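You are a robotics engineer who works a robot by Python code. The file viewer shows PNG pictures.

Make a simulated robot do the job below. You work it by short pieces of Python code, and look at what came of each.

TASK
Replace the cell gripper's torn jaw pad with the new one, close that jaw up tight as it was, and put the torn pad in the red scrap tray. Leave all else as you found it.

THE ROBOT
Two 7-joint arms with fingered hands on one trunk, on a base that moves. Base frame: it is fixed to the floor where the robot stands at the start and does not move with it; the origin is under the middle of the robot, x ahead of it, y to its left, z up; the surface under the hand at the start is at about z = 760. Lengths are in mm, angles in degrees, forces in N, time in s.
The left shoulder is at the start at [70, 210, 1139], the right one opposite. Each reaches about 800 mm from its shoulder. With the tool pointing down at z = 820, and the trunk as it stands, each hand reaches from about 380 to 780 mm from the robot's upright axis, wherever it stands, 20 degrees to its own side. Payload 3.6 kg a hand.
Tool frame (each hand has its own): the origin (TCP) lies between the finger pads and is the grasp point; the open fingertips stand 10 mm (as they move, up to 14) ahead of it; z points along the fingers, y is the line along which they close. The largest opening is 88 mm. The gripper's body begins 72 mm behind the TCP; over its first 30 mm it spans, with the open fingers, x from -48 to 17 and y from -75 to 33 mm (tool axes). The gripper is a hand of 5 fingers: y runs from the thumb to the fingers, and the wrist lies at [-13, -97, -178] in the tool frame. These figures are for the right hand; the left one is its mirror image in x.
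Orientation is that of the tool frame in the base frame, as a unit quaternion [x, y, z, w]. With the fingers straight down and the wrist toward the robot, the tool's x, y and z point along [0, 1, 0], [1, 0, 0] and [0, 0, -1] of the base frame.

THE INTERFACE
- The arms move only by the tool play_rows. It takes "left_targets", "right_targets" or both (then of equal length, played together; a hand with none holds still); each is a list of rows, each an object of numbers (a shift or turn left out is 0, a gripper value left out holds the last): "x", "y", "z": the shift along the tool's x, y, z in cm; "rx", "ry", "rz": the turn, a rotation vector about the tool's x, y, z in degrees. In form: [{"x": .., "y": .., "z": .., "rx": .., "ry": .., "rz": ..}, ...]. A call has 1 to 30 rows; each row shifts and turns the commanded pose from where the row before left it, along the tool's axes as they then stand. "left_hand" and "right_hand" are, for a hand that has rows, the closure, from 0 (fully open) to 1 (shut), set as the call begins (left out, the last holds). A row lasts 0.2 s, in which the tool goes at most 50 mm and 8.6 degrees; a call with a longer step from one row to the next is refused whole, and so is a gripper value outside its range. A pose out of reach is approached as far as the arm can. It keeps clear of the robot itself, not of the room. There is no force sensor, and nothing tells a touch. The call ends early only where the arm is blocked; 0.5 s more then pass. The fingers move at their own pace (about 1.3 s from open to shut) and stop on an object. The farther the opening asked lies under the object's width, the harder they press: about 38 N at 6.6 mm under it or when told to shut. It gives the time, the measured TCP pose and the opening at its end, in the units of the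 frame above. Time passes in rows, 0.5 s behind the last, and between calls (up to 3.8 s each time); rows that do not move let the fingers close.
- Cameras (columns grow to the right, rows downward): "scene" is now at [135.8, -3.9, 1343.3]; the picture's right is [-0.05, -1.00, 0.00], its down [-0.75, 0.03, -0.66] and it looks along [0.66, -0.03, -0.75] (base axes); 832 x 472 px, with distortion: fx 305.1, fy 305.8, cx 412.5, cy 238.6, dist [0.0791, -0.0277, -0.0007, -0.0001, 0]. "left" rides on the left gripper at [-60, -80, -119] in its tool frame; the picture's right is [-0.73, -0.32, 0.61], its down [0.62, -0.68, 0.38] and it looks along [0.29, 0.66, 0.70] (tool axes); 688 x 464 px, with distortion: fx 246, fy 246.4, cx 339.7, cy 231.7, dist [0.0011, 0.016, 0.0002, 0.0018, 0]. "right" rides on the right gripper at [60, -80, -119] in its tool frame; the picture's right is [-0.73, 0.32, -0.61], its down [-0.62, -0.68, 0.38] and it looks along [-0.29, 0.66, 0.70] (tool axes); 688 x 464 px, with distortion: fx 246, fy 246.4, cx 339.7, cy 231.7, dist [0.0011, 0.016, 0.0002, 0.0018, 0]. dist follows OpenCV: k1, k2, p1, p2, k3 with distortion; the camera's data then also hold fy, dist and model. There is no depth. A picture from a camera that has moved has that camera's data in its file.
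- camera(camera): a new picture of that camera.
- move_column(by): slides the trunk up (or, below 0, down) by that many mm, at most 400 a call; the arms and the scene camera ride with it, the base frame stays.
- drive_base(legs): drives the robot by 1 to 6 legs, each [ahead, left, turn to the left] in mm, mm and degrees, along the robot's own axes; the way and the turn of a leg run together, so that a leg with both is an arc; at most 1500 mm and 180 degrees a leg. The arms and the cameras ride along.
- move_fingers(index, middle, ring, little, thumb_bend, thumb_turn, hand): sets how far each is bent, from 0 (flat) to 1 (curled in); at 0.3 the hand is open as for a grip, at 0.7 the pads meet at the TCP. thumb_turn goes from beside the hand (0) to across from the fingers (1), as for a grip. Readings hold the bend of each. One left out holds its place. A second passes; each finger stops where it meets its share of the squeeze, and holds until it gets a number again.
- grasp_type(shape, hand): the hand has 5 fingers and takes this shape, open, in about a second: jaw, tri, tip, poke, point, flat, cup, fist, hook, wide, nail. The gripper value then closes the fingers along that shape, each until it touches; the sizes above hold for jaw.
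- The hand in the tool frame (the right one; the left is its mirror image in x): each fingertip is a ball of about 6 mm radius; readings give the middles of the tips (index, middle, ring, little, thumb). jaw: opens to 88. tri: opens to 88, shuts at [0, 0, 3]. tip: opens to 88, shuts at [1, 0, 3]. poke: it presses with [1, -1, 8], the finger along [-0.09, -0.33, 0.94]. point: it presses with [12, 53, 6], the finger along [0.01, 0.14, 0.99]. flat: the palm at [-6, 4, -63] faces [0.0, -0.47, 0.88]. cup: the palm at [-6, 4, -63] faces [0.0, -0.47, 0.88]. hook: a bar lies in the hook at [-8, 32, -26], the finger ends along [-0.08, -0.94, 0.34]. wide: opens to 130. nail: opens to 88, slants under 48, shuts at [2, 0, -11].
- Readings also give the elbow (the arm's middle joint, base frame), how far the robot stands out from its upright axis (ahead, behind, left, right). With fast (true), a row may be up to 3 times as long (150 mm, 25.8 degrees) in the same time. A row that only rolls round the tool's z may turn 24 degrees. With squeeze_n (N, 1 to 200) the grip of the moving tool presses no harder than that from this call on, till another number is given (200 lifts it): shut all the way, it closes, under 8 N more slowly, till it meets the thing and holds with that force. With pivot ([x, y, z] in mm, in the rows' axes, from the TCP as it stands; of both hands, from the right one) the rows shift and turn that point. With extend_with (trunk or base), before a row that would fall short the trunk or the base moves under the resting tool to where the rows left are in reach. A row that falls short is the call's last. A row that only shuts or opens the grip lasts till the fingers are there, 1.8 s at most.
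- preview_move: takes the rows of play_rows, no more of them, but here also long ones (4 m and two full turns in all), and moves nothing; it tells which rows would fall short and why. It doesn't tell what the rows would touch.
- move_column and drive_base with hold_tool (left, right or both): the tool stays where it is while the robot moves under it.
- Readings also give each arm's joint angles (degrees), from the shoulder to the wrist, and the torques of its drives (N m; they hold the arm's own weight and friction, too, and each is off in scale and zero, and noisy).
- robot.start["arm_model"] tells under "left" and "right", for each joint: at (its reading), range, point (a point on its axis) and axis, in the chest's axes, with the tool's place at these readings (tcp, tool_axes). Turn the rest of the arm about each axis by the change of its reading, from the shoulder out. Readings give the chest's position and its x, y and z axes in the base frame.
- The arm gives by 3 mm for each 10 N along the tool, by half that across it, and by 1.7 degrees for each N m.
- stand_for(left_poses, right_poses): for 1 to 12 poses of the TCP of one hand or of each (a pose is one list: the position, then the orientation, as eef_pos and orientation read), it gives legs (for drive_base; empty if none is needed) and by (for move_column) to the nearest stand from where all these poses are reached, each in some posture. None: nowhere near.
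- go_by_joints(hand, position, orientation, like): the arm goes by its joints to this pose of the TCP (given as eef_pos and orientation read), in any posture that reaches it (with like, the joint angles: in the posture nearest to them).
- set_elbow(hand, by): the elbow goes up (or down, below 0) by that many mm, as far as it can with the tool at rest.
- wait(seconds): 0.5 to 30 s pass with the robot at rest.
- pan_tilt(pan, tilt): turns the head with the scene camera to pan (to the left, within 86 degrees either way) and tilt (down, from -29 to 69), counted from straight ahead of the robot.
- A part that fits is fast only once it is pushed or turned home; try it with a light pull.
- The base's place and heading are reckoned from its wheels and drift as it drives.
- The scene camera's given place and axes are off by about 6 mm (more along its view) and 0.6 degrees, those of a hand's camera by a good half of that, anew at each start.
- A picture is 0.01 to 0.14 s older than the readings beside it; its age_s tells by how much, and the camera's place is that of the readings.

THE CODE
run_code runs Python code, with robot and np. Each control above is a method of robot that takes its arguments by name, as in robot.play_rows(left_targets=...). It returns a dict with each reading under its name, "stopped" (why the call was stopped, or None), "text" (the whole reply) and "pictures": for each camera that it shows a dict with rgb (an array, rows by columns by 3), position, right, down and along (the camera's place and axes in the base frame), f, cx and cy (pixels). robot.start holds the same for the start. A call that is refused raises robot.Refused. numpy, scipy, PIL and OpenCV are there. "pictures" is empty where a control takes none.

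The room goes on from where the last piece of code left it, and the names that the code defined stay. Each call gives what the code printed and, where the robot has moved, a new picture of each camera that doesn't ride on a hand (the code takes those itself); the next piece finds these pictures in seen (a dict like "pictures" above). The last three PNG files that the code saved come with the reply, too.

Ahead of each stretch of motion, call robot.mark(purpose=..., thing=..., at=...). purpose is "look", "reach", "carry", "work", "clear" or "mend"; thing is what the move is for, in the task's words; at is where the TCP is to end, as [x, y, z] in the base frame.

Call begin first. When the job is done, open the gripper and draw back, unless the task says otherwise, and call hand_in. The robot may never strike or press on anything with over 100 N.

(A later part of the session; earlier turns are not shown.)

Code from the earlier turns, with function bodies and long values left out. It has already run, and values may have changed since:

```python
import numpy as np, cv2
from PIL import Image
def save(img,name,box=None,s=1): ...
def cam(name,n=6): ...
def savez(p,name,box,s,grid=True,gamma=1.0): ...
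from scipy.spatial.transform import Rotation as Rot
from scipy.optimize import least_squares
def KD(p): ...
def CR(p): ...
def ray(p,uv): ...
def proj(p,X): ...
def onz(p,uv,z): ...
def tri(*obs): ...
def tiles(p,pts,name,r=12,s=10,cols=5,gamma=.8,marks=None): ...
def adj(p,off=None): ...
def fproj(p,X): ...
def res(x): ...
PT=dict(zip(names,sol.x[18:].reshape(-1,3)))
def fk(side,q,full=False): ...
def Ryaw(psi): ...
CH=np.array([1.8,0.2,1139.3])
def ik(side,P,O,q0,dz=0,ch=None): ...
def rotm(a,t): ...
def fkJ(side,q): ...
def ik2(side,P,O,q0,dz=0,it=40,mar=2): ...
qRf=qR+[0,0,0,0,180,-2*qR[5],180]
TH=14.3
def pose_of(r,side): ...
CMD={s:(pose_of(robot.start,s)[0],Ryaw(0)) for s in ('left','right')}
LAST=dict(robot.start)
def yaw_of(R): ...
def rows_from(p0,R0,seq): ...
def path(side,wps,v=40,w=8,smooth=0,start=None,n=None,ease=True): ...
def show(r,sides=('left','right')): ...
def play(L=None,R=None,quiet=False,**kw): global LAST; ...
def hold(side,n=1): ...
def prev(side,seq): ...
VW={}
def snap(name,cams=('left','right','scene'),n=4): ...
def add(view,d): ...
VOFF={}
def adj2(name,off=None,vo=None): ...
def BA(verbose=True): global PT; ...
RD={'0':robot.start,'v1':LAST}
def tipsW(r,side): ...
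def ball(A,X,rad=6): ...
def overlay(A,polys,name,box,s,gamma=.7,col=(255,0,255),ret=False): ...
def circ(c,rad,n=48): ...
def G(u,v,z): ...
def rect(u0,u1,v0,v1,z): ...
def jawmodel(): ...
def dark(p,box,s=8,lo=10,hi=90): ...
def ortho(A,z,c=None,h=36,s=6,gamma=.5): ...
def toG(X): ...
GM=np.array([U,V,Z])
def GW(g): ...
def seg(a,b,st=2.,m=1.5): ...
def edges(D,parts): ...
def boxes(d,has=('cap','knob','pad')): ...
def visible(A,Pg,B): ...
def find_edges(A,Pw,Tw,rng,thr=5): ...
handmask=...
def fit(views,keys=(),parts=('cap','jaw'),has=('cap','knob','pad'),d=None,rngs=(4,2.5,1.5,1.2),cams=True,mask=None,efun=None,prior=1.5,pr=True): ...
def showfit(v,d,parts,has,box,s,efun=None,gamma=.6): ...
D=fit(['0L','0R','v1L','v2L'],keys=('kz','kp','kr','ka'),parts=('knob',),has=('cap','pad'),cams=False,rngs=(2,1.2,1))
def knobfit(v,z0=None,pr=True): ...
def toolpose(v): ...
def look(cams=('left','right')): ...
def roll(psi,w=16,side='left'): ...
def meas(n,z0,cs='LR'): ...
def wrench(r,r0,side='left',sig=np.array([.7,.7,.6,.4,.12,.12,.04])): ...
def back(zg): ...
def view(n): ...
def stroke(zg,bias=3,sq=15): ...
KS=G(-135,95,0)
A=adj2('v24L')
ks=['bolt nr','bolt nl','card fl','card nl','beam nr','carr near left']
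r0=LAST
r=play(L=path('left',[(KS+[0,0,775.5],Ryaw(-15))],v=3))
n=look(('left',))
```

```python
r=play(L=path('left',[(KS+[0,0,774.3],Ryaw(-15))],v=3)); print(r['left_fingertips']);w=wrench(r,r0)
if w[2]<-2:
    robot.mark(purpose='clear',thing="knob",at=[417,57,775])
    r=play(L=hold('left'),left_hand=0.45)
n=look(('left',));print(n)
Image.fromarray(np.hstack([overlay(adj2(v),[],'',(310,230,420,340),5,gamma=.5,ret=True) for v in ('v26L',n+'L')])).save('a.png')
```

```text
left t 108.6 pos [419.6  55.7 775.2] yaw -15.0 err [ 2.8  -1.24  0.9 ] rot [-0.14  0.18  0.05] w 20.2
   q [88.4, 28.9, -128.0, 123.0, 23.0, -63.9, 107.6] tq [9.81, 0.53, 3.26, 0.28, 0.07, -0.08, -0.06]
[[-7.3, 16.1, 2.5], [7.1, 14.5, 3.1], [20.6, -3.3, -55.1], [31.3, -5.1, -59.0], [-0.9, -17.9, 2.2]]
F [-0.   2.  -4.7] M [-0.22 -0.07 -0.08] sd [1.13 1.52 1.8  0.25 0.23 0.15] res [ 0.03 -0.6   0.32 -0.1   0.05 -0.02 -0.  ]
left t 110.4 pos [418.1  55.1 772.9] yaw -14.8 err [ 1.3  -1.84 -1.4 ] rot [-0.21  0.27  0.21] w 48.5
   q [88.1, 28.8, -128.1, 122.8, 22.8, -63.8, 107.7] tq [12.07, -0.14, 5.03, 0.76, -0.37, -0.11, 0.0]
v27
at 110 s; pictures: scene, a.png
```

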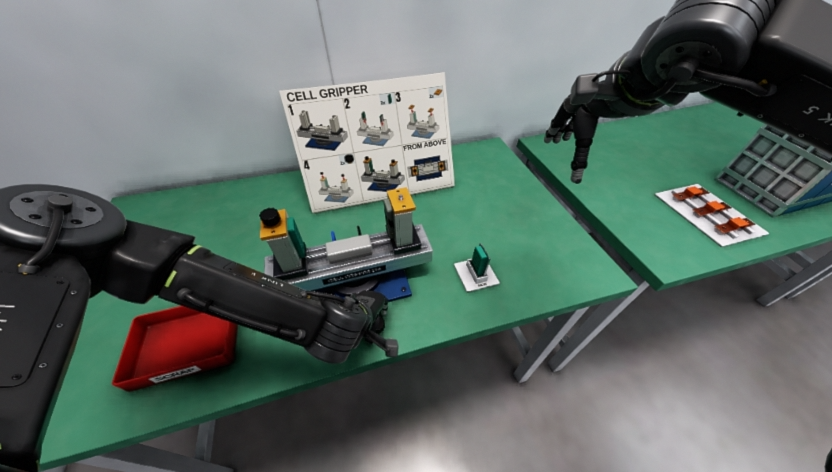

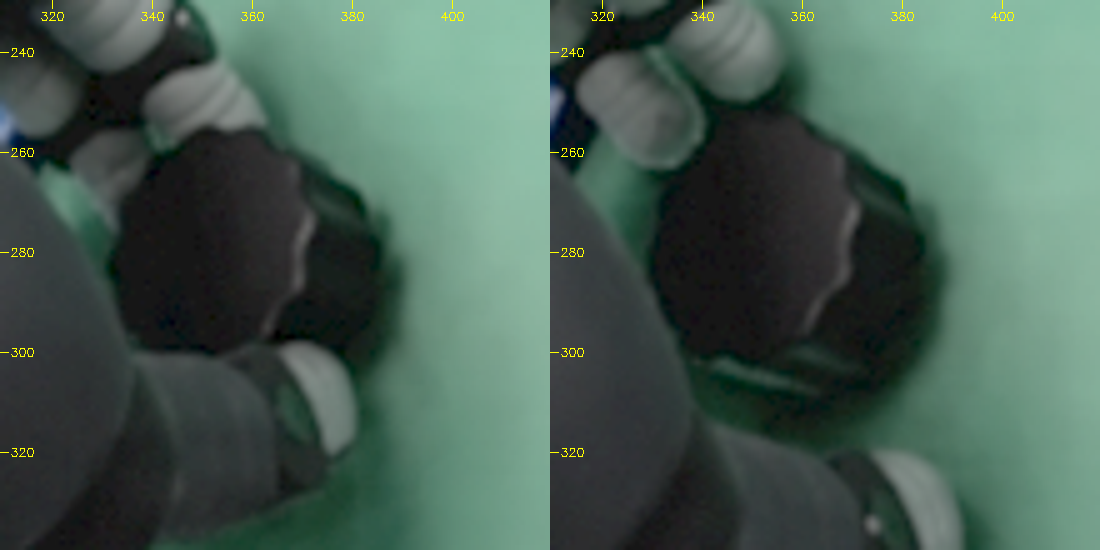

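```python
KNOB_SET=(CMD['left'][0].copy(),CMD['left'][1].copy())
qR0=np.array(LAST['right_joint angles'])
for P,psi in [(G(0,-40,1075),TH+90),(G(0,-120,1080),TH+90),(G(0,-230,1090),TH+60)]:
    q1,e=ik2('right',P,Ryaw(psi),qRf,0,it=100);print(P,q1.round(),round(e,2))
    p0=fkJ('right',qR0)[0]+CH
    for t in np.linspace(0,1,9):
        p,o,_,Pp=fkJ('right',qR0+t*(q1-qR0));p=p+CH;d=P-p0;dev=np.linalg.norm(np.cross(p-p0,d))/np.linalg.norm(d)
        print('   ',p.round(),'z-axis',o[:,2],'dev %.0f'%dev)
prev('right',[(G(0,-120,1080),Ryaw(50)),(G(0,0,1040),Ryaw(TH+90)),(G(0,0,972),Ryaw(TH+90))])
```

```text
[ 580.96  -40.53 1075.  ] [ 113.   14. -117.   51.  156.  -79.  -77.] 0.12
    [ 511. -239. 1095.] z-axis [ 0.  0. -1.] dev 0
    [ 493. -115. 1114.] z-axis [-0.29  0.57 -0.77] dev 65
    [ 512.  -36. 1198.] z-axis [-0.34  0.92 -0.17] dev 138
    [ 591.  -25. 1278.] z-axis [-0.01  0.9   0.43] dev 204
    [ 694.  -68. 1290.] z-axis [0.54 0.55 0.64] dev 245
    [ 760. -121. 1224.] z-axis [0.94 0.08 0.33] dev 244
    [ 750. -139. 1126.] z-axis [ 0.94 -0.22 -0.27] dev 198
    [ 676. -105. 1063.] z-axis [ 0.55 -0.23 -0.8 ] dev 112
    [ 581.  -41. 1075.] z-axis [ 0.  0. -1.] dev 0
[ 600.72 -118.05 1080.  ] [ 117.   21. -127.   53.  162.  -79.  -86.] 18.28
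    [ 511. -239. 1095.] z-axis [ 0.  0. -1.] dev 0
    [ 491. -121. 1109.] z-axis [-0.3   0.56 -0.77] dev 90
    [ 512.  -49. 1189.] z-axis [-0.33  0.92 -0.18] dev 157
    [ 596.  -48. 1264.] z-axis [0.02 0.91 0.4 ] dev 194
    [ 700. -105. 1271.] z-axis [0.58 0.55 0.6 ] dev 210
    [ 760. -175. 1203.] z-axis [0.95 0.06 0.3 ] dev 206
    [ 745. -207. 1110.] z-axis [ 0.92 -0.28 -0.28] dev 171
    [ 674. -180. 1054.] z-axis [ 0.54 -0.28 -0.8 ] dev 99
    [ 591. -115. 1074.] z-axis [ 0.04  0.   -1.  ] dev 11
[ 627.89 -224.64 1090.  ] [ 110.   33. -109.   47.  140.  -79.  -63.] 0.06
    [ 511. -239. 1095.] z-axis [ 0.  0. -1.] dev 0
    [ 504. -134. 1121.] z-axis [-0.23  0.6  -0.77] dev 108
    [ 533.  -78. 1210.] z-axis [-0.23  0.96 -0.15] dev 196
    [ 613. -100. 1299.] z-axis [0.11 0.87 0.48] dev 244
    [ 708. -185. 1322.] z-axis [0.59 0.39 0.71] dev 237
    [ 766. -276. 1263.] z-axis [ 0.89 -0.19  0.41] dev 191
    [ 760. -318. 1163.] z-axis [ 0.84 -0.5  -0.23] dev 134
    [ 703. -291. 1090.] z-axis [ 0.47 -0.39 -0.79] dev 75
    [ 628. -225. 1090.] z-axis [ 0. -0. -1.] dev 0
right hand would fall short: row 1, 2, 3 (row 1: joint 7 at its end (1 is at the shoulder); short by 29.0 mm and 9.0 degrees; another posture of the arm reaches the last pose; with extend_with the robot looks for a place from which the rows are in reach)
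right fingertips at the last pose, as now bent (base frame): [[553.0, 44.0, 970.0], [566.0, 49.0, 969.0], [580.0, 52.0, 972.0], [593.0, 53.0, 988.0], [583.0, -51.0, 971.0]]
at 110 s; pictures: scene
```

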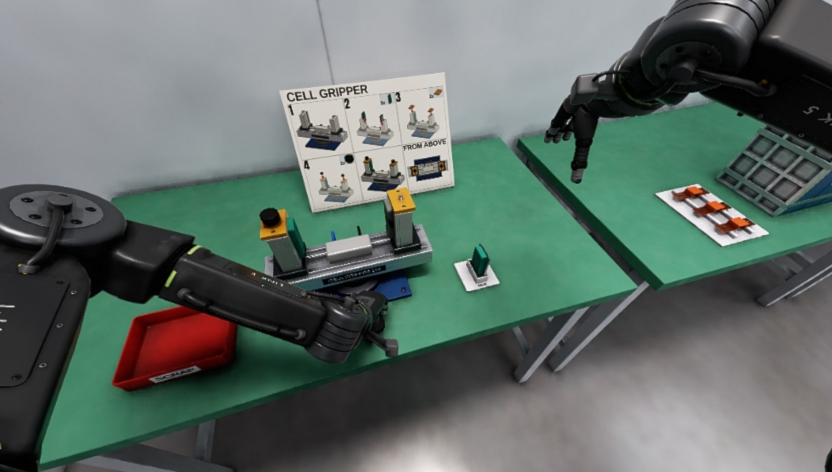

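```python
Pr=G(0,-12,1050);Rr=Ryaw(TH+90)
q1,e=ik2('right',Pr,Rr,[92,17,-85,60,120,-78,-63],0,it=100);print(q1.round(1),e)
robot.mark(purpose='reach',thing="cap plate of the jaw",at=[571,-2,973])
r=robot.grasp_type(shape='tri',hand='right')
try:
    r=robot.go_by_joints(hand='right',position=Pr.tolist(),orientation=Rot.from_matrix(Rr).as_quat().tolist(),like=q1.round(1).tolist())
    CMD['right']=(Pr,Rr);LAST=r;show(r);print(r['text'])
except robot.Refused as e: print('REFUSED',e)
```

```text
[102.1  15.4 -96.7  54.4 135.5 -79.  -67.7] 0.21482429136854617
left t 116.4 pos [418.6  56.9 774.5] yaw -14.8 err [ 1.8  -0.04  0.2 ] rot [-0.21  0.27  0.21] w 48.5
   q [87.9, 28.8, -128.2, 122.7, 22.4, -63.9, 107.8] tq [11.89, -0.03, 5.32, 0.86, -0.33, -0.15, -0.01]
right t 116.4 pos [ 573.9  -13.1 1049.3] yaw 104.4 err [-0.15  0.3  -0.7 ] rot [-0.03  0.23  0.06] w 86.4
   q [102.2, 16.3, -96.0, 56.5, 134.7, -78.5, -66.5] tq [16.0, 0.62, 5.01, 0.43, 0.38, 0.24, 0.16]
clock: 116.4
left_eef_pos: [418.6, 56.9, 774.5]
left_orientation: [0.792, 0.61, -0.003, 0.0]
left_grip_width: 48.5
left_shape: tri
left_bend: [0.48, 0.49, 0.95, 0.96, 0.48, 1.0]
left_fingertips: [[-7.1, 30.1, 3.1], [8.1, 30.2, 1.9], [21.7, -6.2, -46.3], [30.2, -7.0, -52.2], [-0.1, -30.5, 2.6]]
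left_joint angles: [87.9, 28.8, -128.2, 122.7, 22.4, -63.9, 107.8]
left_joint torques: [11.89, -0.03, 5.32, 0.86, -0.33, -0.15, -0.01]
left_elbow: [349.7, 338.7, 1112.4]
right_eef_pos: [573.9, -13.1, 1049.3]
right_orientation: [-0.125, 0.992, 0.0, -0.002]
right_grip_width: 86.4
right_shape: tri
right_bend: [0.31, 0.3, 0.95, 0.96, 0.3, 0.97]
right_fingertips: [[6.5, 48.8, 1.4], [-7.2, 50.0, 2.6], [-20.6, -6.1, -46.1], [-30.4, -6.3, -52.0], [-0.1, -50.3, 0.7]]
right_joint angles: [102.2, 16.3, -96.0, 56.5, 134.7, -78.5, -66.5]
right_joint torques: [16.0, 0.62, 5.01, 0.43, 0.38, 0.24, 0.16]
right_elbow: [367.7, -267.4, 1199.2]
trunk travel left (down, up): [-675.0, 265.0]
robot x, y, heading: [-0.9, -1.5, -0.2]
stands out: [666.0, 267.0, 411.0, 338.0]
chest position: [5.3, 1.4, 1142.1]
chest axes: [[1.0, 0.0, -0.0033], [0.0, 1.0, -0.0001], [0.0033, 0.0001, 1.0]]
head pan, tilt: [-2.6, 48.5]
at 116 s; pictures: scene
```

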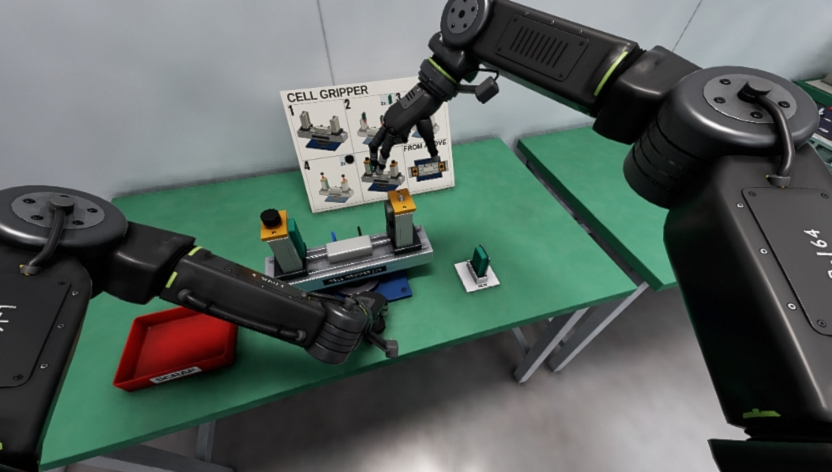

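```python
nb=look(('right',))
robot.mark(purpose='reach',thing="cap plate of the jaw",at=[571,-2,973])
sl=path('left',[(KS+[0,0,850],Ryaw(-12)),(G(-105,110,990),Ryaw(8)),(G(-60,120,1020),Ryaw(TH))],v=35,smooth=3)
sr=path('right',[(G(0,0,1015),Rr),(G(0,0,992),Rr)],n=len(sl),smooth=1)
r=play(L=sl,R=sr,right_hand=0.33);print(r['right_fingertips'])
n=look(('left','right','scene'));print(nb,n)
HC=('cap','pad')
for v in (nb+'R',n+'R',n+'L',n+'S'): fit([v],has=HC,rngs=(6,3,2,1.2))
Image.fromarray(np.hstack([showfit(nb+'R',D,('cap','jaw'),HC,(190,230,370,410),4),showfit(n+'R',D,('cap','jaw'),HC,(190,210,370,390),4)])).save('a.png')
savez(VW[n+'L'],'b.png',(0,0,688,464),2,gamma=.7)
```

```text
left t 119.6 pos [ 484.8   98.6 1019.2] yaw 14.2 err [ 1.5  -1.09 -0.8 ] rot [-0.18  0.14 -0.08] w 48.6
   q [130.4, 30.0, -122.7, 121.6, 76.7, -70.7, 105.3] tq [11.17, -1.42, 5.4, -2.64, -0.38, -0.11, 0.02]
right t 119.6 pos [571.2  -0.8 992.4] yaw 104.4 err [0.12 0.97 0.4 ] rot [-0.03  0.23  0.06] w 59.9
   q [98.1, 16.0, -99.0, 59.4, 133.9, -72.0, -67.8] tq [15.64, 0.1, 5.13, -0.13, 0.41, 0.21, 0.12]
[[7.6, 35.6, 3.4], [-7.4, 35.3, 3.3], [-20.6, -6.1, -46.1], [-31.9, -6.6, -52.5], [-0.1, -35.8, 2.7]]
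v28 v29
v28R 295 med 0.21 [-4.11 -0.4   0.26 -0.07  0.01 -0.13]
v29R 247 med 0.29 [-1.6   1.04  2.64 -0.   -0.26  0.24]
v29L 244 med 0.28 [ 0.46 -1.14 -0.68 -0.07 -0.27  0.08]
v29S 269 med 0.26 [ 1.51 -1.32  1.45 -0.06 -0.15  0.12]
at 120 s; pictures: scene, a.png, b.png
```

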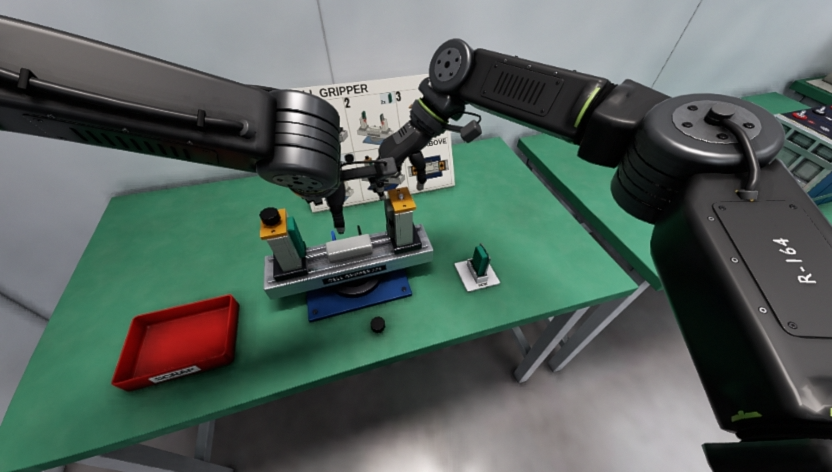

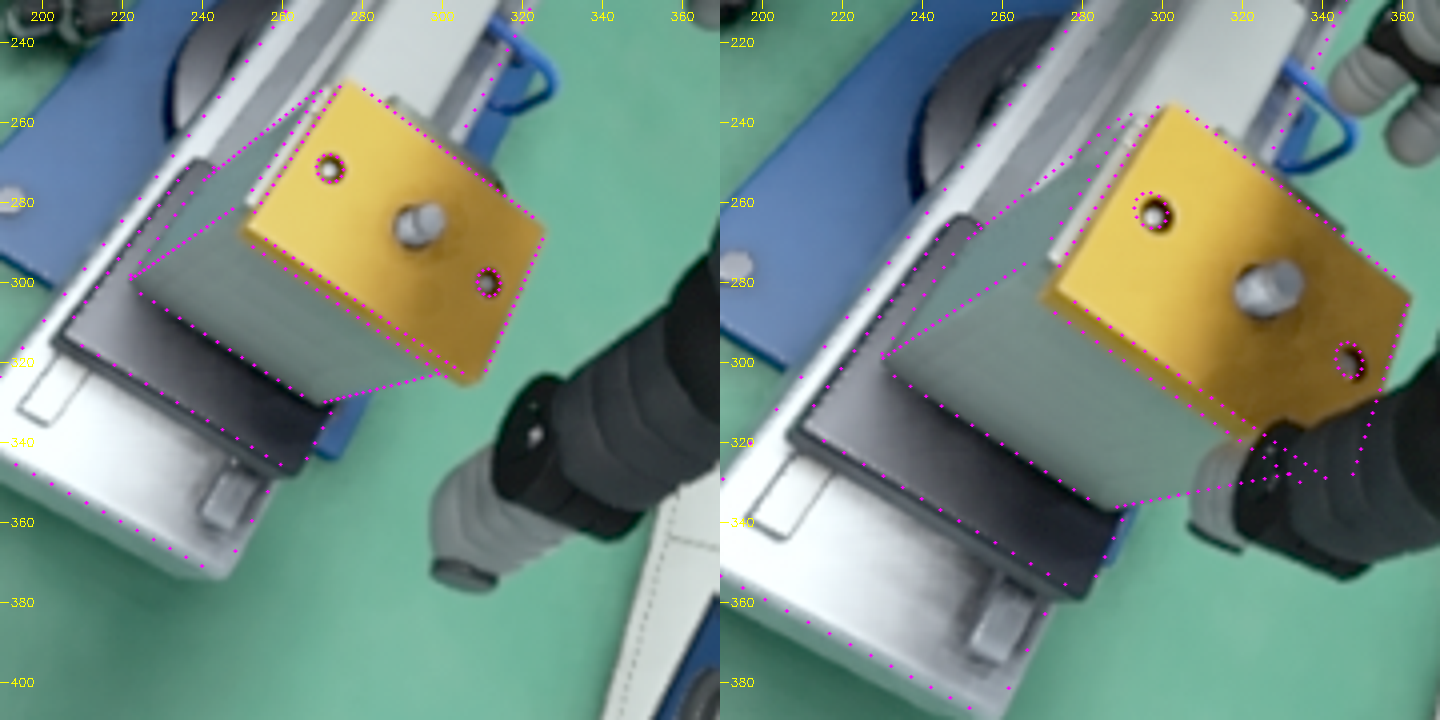

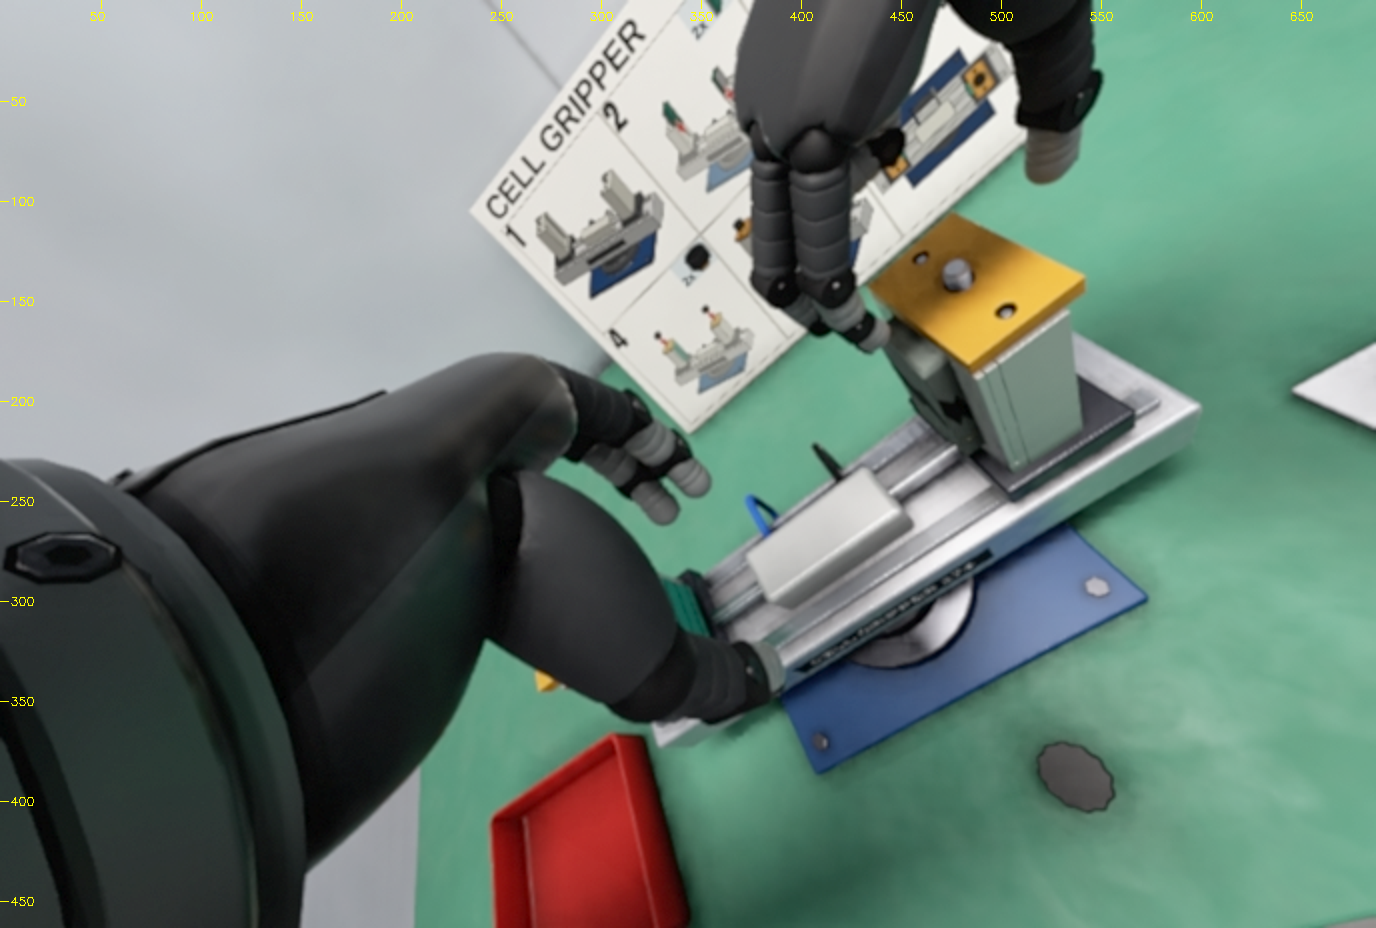

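```python
def pnp(v,pts,prior=3):
    Pg=np.array([a for a,b in pts],float);uv=np.array([b for a,b in pts],float)
    s=least_squares(lambda x:np.r_[((fproj(adj2(v,vo=x),GW(Pg))-uv)/.4).ravel(),x/[1,1,1,.15,.15,.15]/prior],np.zeros(6));VOFF[v]=s.x;return s.x
def fitm(v,has,parts=('cap','jaw'),starts=None,prior=2.):
    best=None;rs=np.random.RandomState(0);v0=VOFF.get(v,np.zeros(6)).copy()
    for k in range(starts or 7):
        VOFF[v]=v0+(np.r_[rs.randn(3)*1.3,0,0,0] if k else 0)
        fit([v],parts=parts,has=has,rngs=(2.5,1.5,1),pr=False,prior=prior)
        Pg,Tg=edges(D,parts);A=adj2(v);q,n,ok,w=find_edges(A,GW(Pg),Tg@GM,1);ok&=visible(A,Pg,boxes(D,has))&~handmask(v,q)
        e=((fproj(A,GW(Pg))-q)*n).sum(1);sc=(w*ok*np.exp(-(e/.4)**2)).sum()
        if best is None or sc>best[0]:best=(sc,VOFF[v].copy())
    VOFF[v]=best[1];print(v,'score %.0f'%best[0],VOFF[v])
pnp('v29R',[((-22.1,0,972.2),(298.5,263.6)),((22.1,0,972.2),(346.7,300)),((-30,20,972.2),(302,235)),((30,20,972.2),(362.3,283)),((-30,-20,972.2),(273,282)),((-31.8,-13.1,874),(229.5,298.5)),((31.8,-13.1,874),(287,336.5))])
print(VOFF['v29R'])
for v in ('v28R','v29R','v29L'): fitm(v,HC)
for v in ('v28R','v29R'):
    p,R=toolpose(v);print(v,toG(p),toG(RD[v[:-1]]['right_eef_pos']),'yaw %.1f'%yaw_of(R),R[:,2]*57.3)
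T=tipsW(LAST,'right')[[0,1,4]];print([toG(t) for t in T])
A=adj2('v29R');a=overlay(A,[ball(A,t) for t in T]+[rect(-30,30,-20,20,972.2)],'',(260,200,400,360),5,gamma=.55,ret=True)
A=adj2('v29L');b=overlay(A,[ball(A,t) for t in T]+[rect(-30,30,-20,20,972.2)],'',(390,40,560,200),5,gamma=.55,ret=True)
Image.fromarray(np.hstack([a,b])).save('a.png')
A=adj2('v29S');overlay(A,[ball(A,t) for t in T]+[rect(-30,30,-20,20,972.2)],'b.png',(360,150,440,230),10,gamma=.55)
```

```text
[-1.44 -1.81  0.27 -0.51 -0.44 -0.18]
v28R score 175 [-4.62 -0.81 -0.47 -0.09  0.13 -0.18]
v29R score 146 [-3.93 -0.58  2.05 -0.21  0.16 -0.15]
v29L score 124 [ 0.43 -1.14 -0.79 -0.08 -0.28  0.08]
v28R [  -3.61  -12.97 1047.34] [  -0.07  -11.67 1049.3 ] yaw 104.4 [  0.01  -0.   -57.3 ]
v29R [ -1.58   1.08 988.97] [  0.35   0.91 992.4 ] yaw 104.3 [  0.07  -0.05 -57.3 ]
[array([ -7.3 ,  36.5 , 989.05]), array([  7.7 ,  36.22, 989.09]), array([  0.48, -34.89, 989.68])]
at 120 s; pictures: a.png, b.png
```

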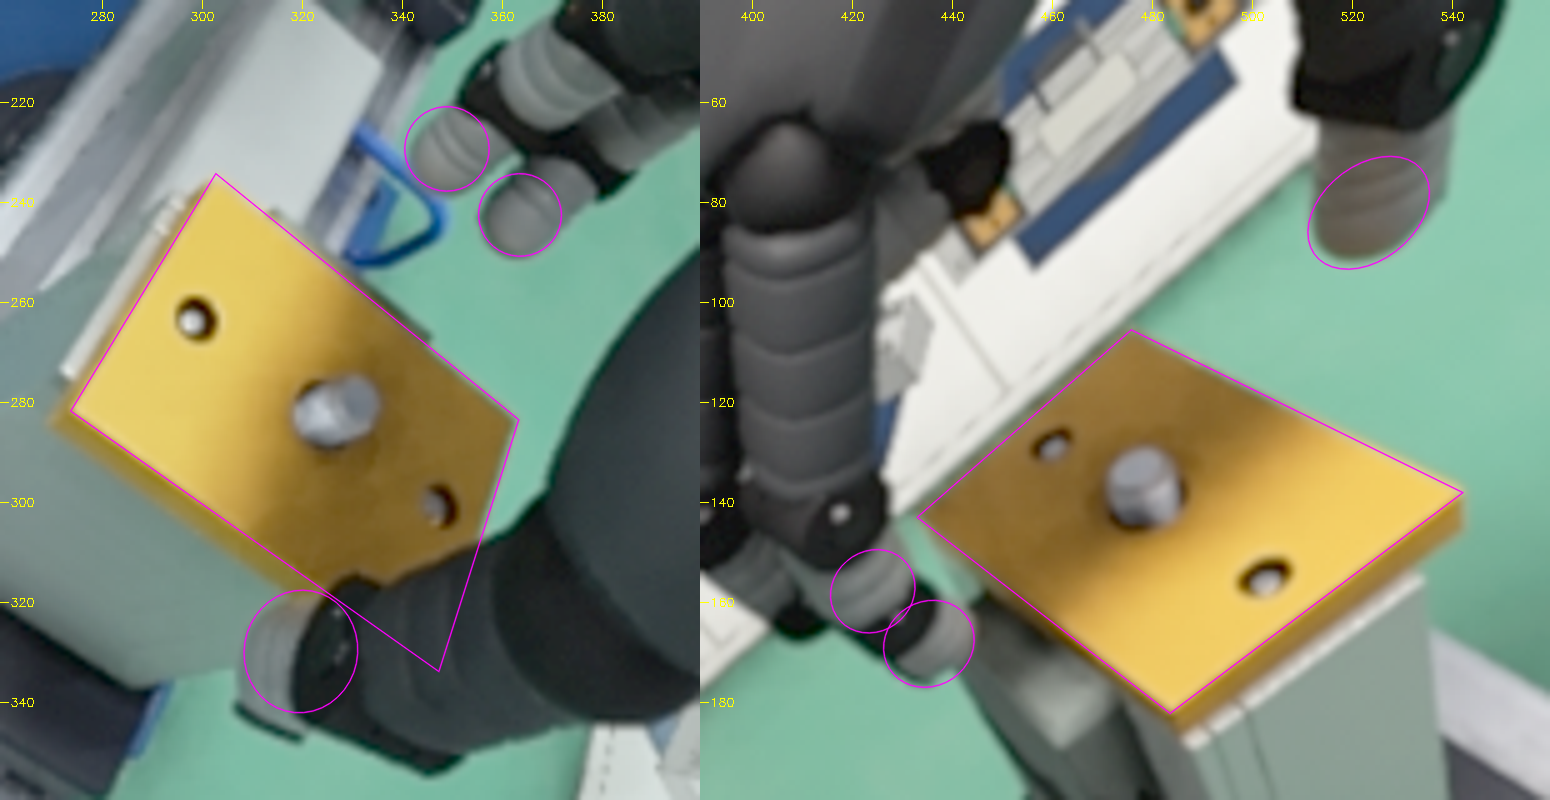

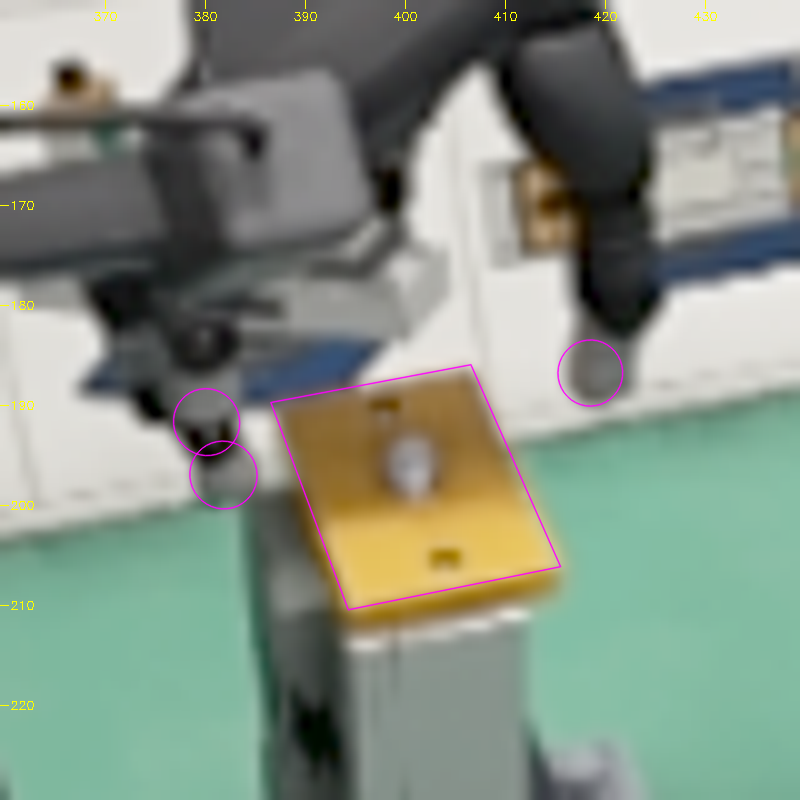

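```python
r0=LAST
r=play(R=path('right',[(G(-0.3,-0.7,972.3),Rr)],v=7),right_hand=0.39);print(r['right_fingertips']);wrench(r,r0,'right')
n=look(('left','right','scene'));print(n)
VOFF[n+'R']=VOFF['v29R'].copy();VOFF[n+'L']=VOFF['v29L'].copy()
for v in (n+'R',n+'L'): fitm(v,HC)
def both(n,side='right',extra=None,boxR=(260,200,400,360),boxL=(410,70,570,230)):
    T=tipsW(RD[n],side)[[0,1,4]];ex=[rect(-30,30,-20,20,972.2)] if extra is None else extra
    A=adj2(n+'R');a=overlay(A,[ball(A,t) for t in T]+ex,'',boxR,5,gamma=.55,ret=True)
    A=adj2(n+'L');b=overlay(A,[ball(A,t) for t in T]+ex,'',boxL,5,gamma=.55,ret=True)
    Image.fromarray(np.hstack([a,b])).save('a.png');print([toG(t) for t in T])
both(n)
```

```text
right t 121.0 pos [571.2  -2.4 973.4] yaw 104.4 err [0.23 0.12 1.1 ] rot [0.09 0.24 0.06] w 53.4
   q [96.1, 16.7, -99.0, 60.6, 132.6, -70.3, -68.3] tq [15.06, -0.26, 5.47, 0.32, 0.4, 0.13, 0.12]
[[6.7, 33.2, 3.4], [-6.5, 33.4, 4.8], [-20.6, -6.1, -46.1], [-30.8, -6.7, -51.1], [-0.2, -33.2, 3.2]]
F [-0.8  0.5 -0.6] M [-0.06 -0.06 -0.  ] sd [1.49 1.06 1.09 0.21 0.26 0.16] res [ 0.23 -0.07 -0.49 -0.1   0.03  0.   -0.  ]
v30
v30R score 103 [-4.3   0.26  0.41  0.07  0.05 -0.59]
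v30L score 124 [ 0.41 -1.02 -0.91 -0.04 -0.28  0.05]
[array([ -6.79,  32.56, 970.11]), array([  6.4 ,  32.78, 968.66]), array([  0.18, -33.83, 970.12])]
at 121 s; pictures: scene, a.png
```

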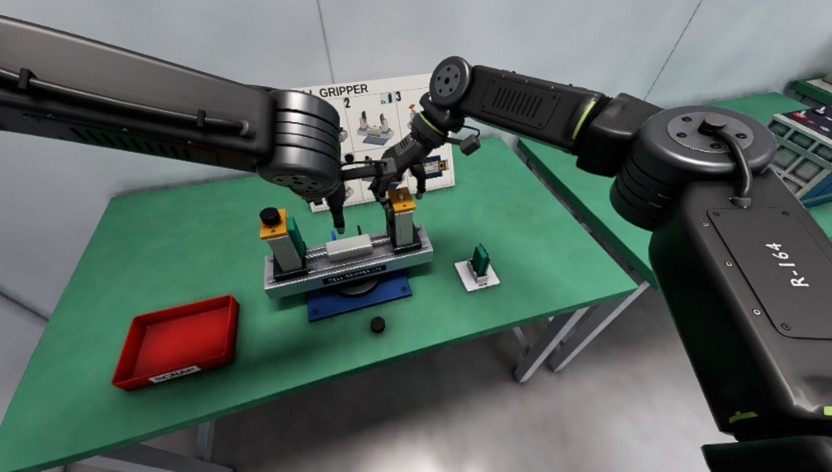

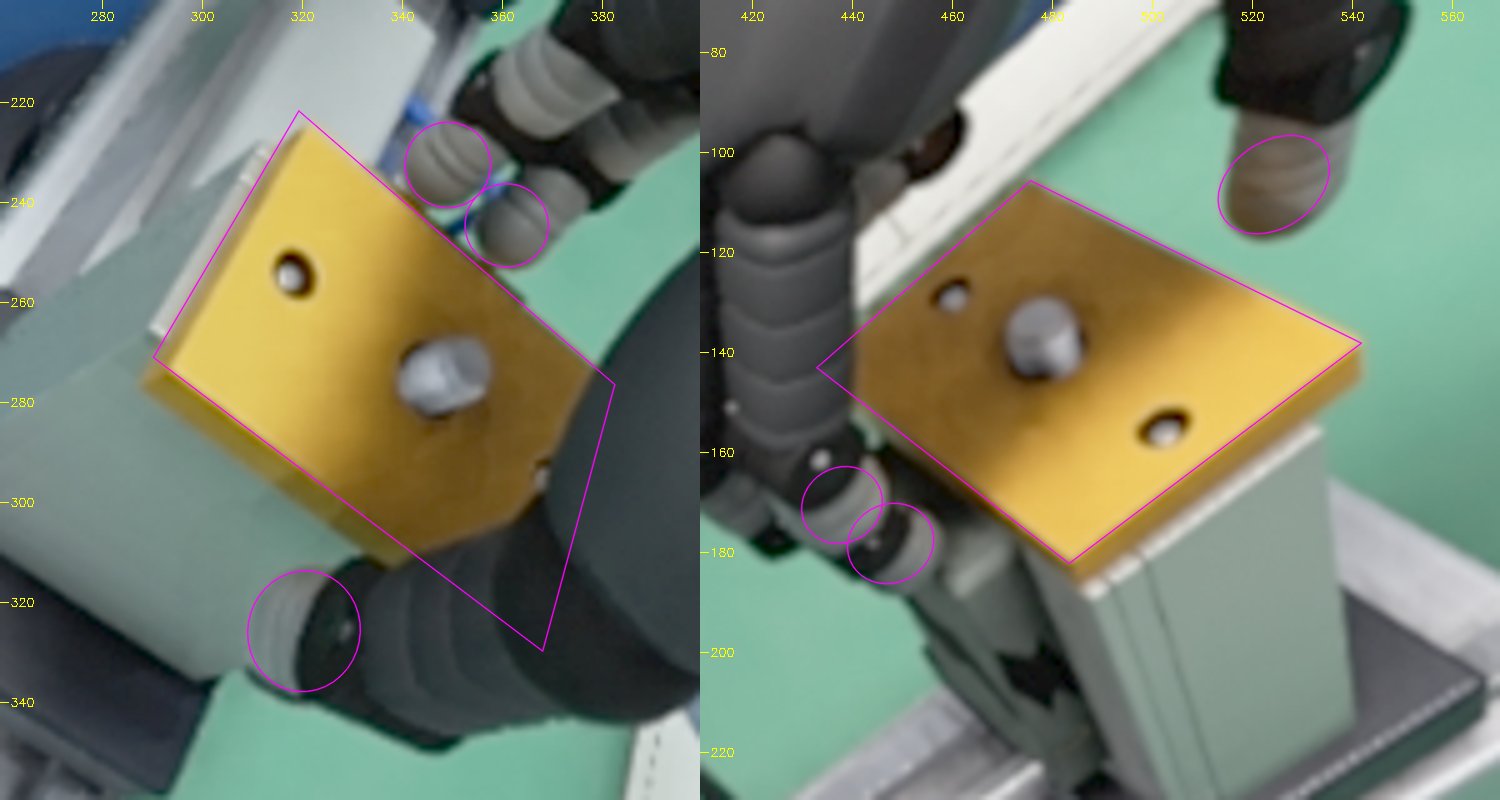

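```python
r0=LAST
r=play(R=hold('right'),right_hand=1.0,squeeze_n=14);print(r['right_fingertips']);wrench(r,r0,'right')
n=look(('left','right'));print(n)
VOFF[n+'R']=VOFF['v29R'].copy();VOFF[n+'L']=VOFF['v29L'].copy()
fit([n+'L'],has=HC,rngs=(2,1.2))
both(n,extra=[])
```

```text
right t 123.4 pos [570.3  -3.3 972.4] yaw 104.4 err [-0.67 -0.78  0.1 ] rot [0.21 0.14 0.06] w 37.5
   q [96.0, 16.7, -98.8, 60.4, 132.8, -70.4, -68.4] tq [13.69, 0.0, 3.79, 0.48, -0.18, -0.07, 0.09]
[[6.3, 24.2, 2.6], [-6.2, 27.5, 2.9], [-21.4, -3.9, -53.8], [-31.6, -4.4, -59.9], [0.3, -23.1, 1.7]]
F [-0.1 -0.8 -3.5] M [-0.12 -0.09 -0.03] sd [1.5  1.06 1.09 0.21 0.26 0.16] res [-0.32  0.05  0.21 -0.15  0.02 -0.01 -0.  ]
v31
v31L 239 med 0.30 [ 2.32 -1.46 -1.03 -0.22 -0.55  0.29]
[array([ -7.47,  22.92, 969.91]), array([  5.03,  26.23, 969.61]), array([ -1.41, -24.38, 970.6 ])]
at 123 s; pictures: scene, a.png
```

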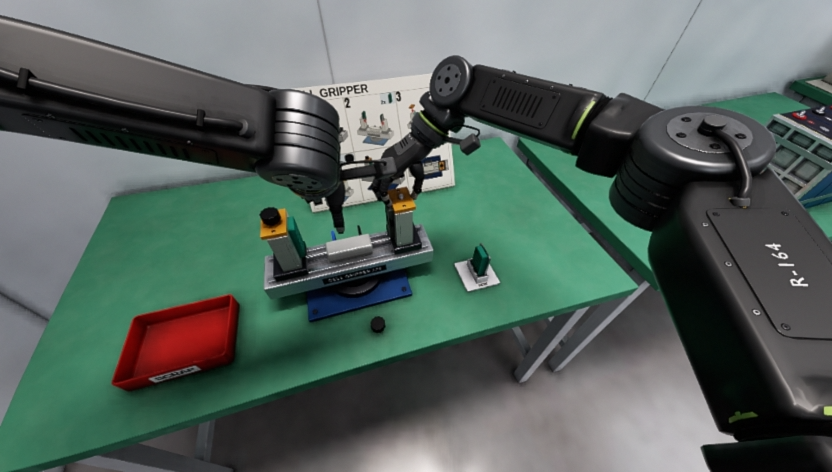

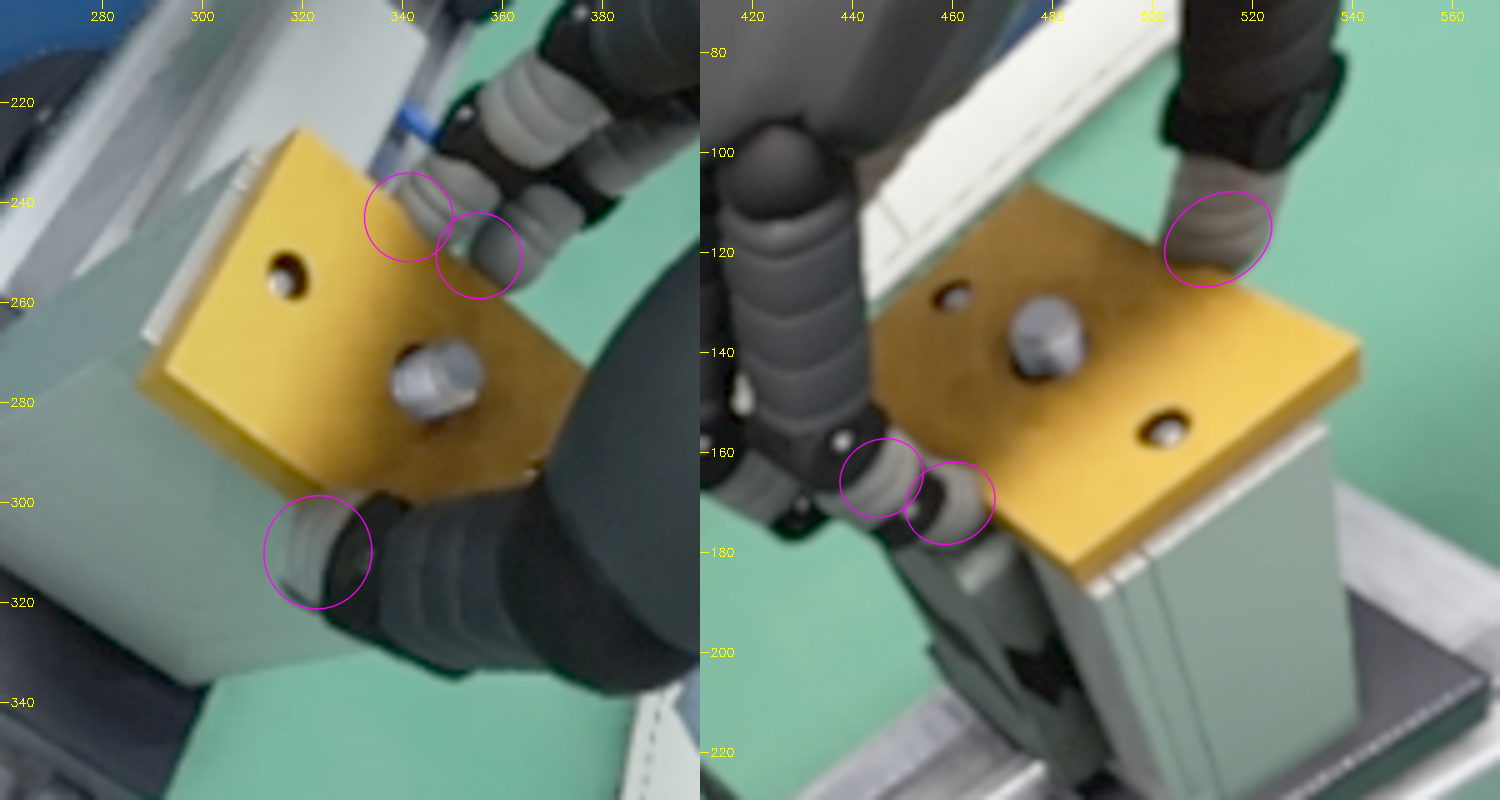

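```python
robot.mark(purpose='carry',thing="cap plate of the jaw",at=[571,-2,1000])
r=play(R=path('right',[(G(-0.3,-0.7,975.3),Rr)],v=2,ease=False),right_hand=1.0);print(r['right_fingertips']);wrench(r,r0,'right')
n=look(('left','right'));print(n)
VOFF[n+'R']=VOFF['v29R'].copy();VOFF[n+'L']=VOFF['v29L'].copy()
both(n,extra=[])
```

```text
right t 124.4 pos [571.1  -2.4 976.3] yaw 104.4 err [0.13 0.12 1.  ] rot [-0.14  0.21  0.06] w 35.7
   q [96.2, 16.7, -98.9, 60.4, 132.6, -70.6, -68.2] tq [16.01, -0.55, 5.3, 0.63, 0.46, 0.22, 0.16]
[[6.9, 25.1, 2.9], [-7.1, 25.1, 3.4], [-22.0, -4.2, -54.8], [-30.9, -4.2, -59.3], [0.3, -23.1, 1.7]]
F [-0.4  0.6  0.8] M [-0.1  -0.1  -0.08] sd [1.49 1.06 1.09 0.21 0.26 0.16] res [-0.51 -0.01  0.49 -0.19  0.01 -0.02 -0.  ]
v32
[array([ -7.08,  24.47, 973.39]), array([  6.92,  24.49, 972.83]), array([ -0.42, -23.72, 974.64])]
at 124 s; pictures: scene, a.png
```

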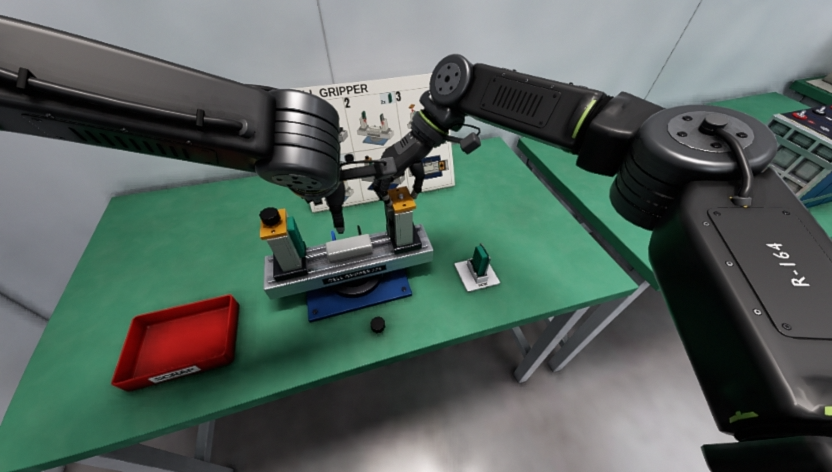

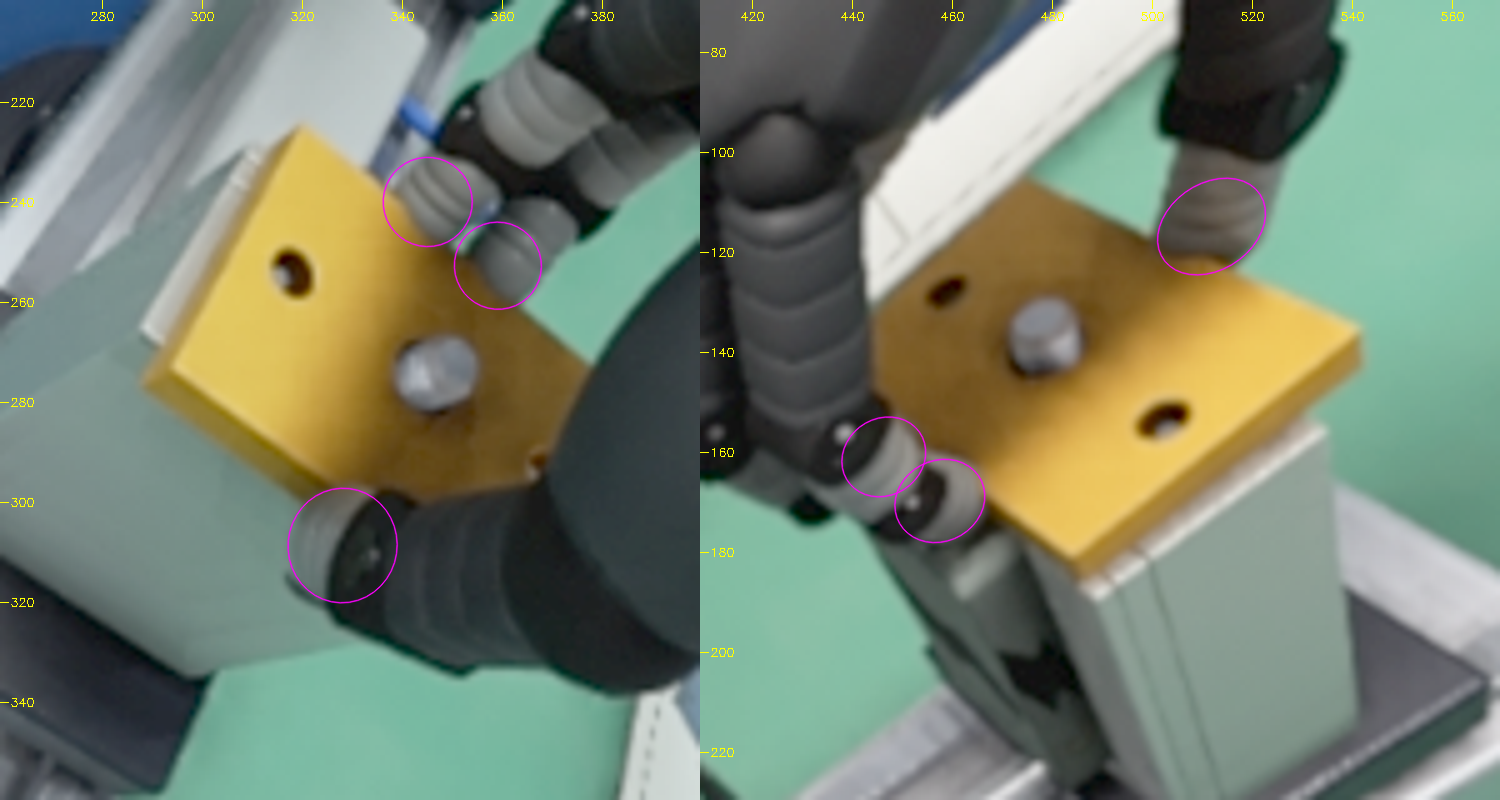

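```python
r=play(R=path('right',[(G(-0.3,-0.7,997),Rr)],v=6));print(r['right_fingertips']);wrench(r,r0,'right')
n=look(('left','right'));print(n);CAPUP=n
VOFF[n+'R']=VOFF['v29R'].copy();VOFF[n+'L']=VOFF['v29L'].copy()
both(n,extra=[],boxL=(410,50,570,210))
```

```text
right t 126.0 pos [570.5  -3.4 996.2] yaw 104.4 err [-0.47 -0.88 -0.8 ] rot [-0.26  0.2   0.06] w 35.7
   q [98.6, 16.5, -99.2, 60.1, 134.2, -72.0, -67.5] tq [15.4, -0.17, 5.72, -0.04, 0.47, 0.18, 0.09]
[[6.9, 25.1, 2.9], [-7.1, 25.1, 3.4], [-21.3, -2.8, -55.1], [-30.9, -4.2, -59.3], [0.3, -23.1, 1.7]]
F [ 0.7 -0.2  0.8] M [0.05 0.07 0.06] sd [1.5  1.05 1.09 0.21 0.26 0.16] res [ 0.09  0.11  0.03  0.15 -0.02  0.01  0.  ]
v33
[array([ -7.91,  23.65, 993.24]), array([  6.09,  23.66, 992.68]), array([ -1.25, -24.54, 994.58])]
at 126 s; pictures: scene, a.png
```

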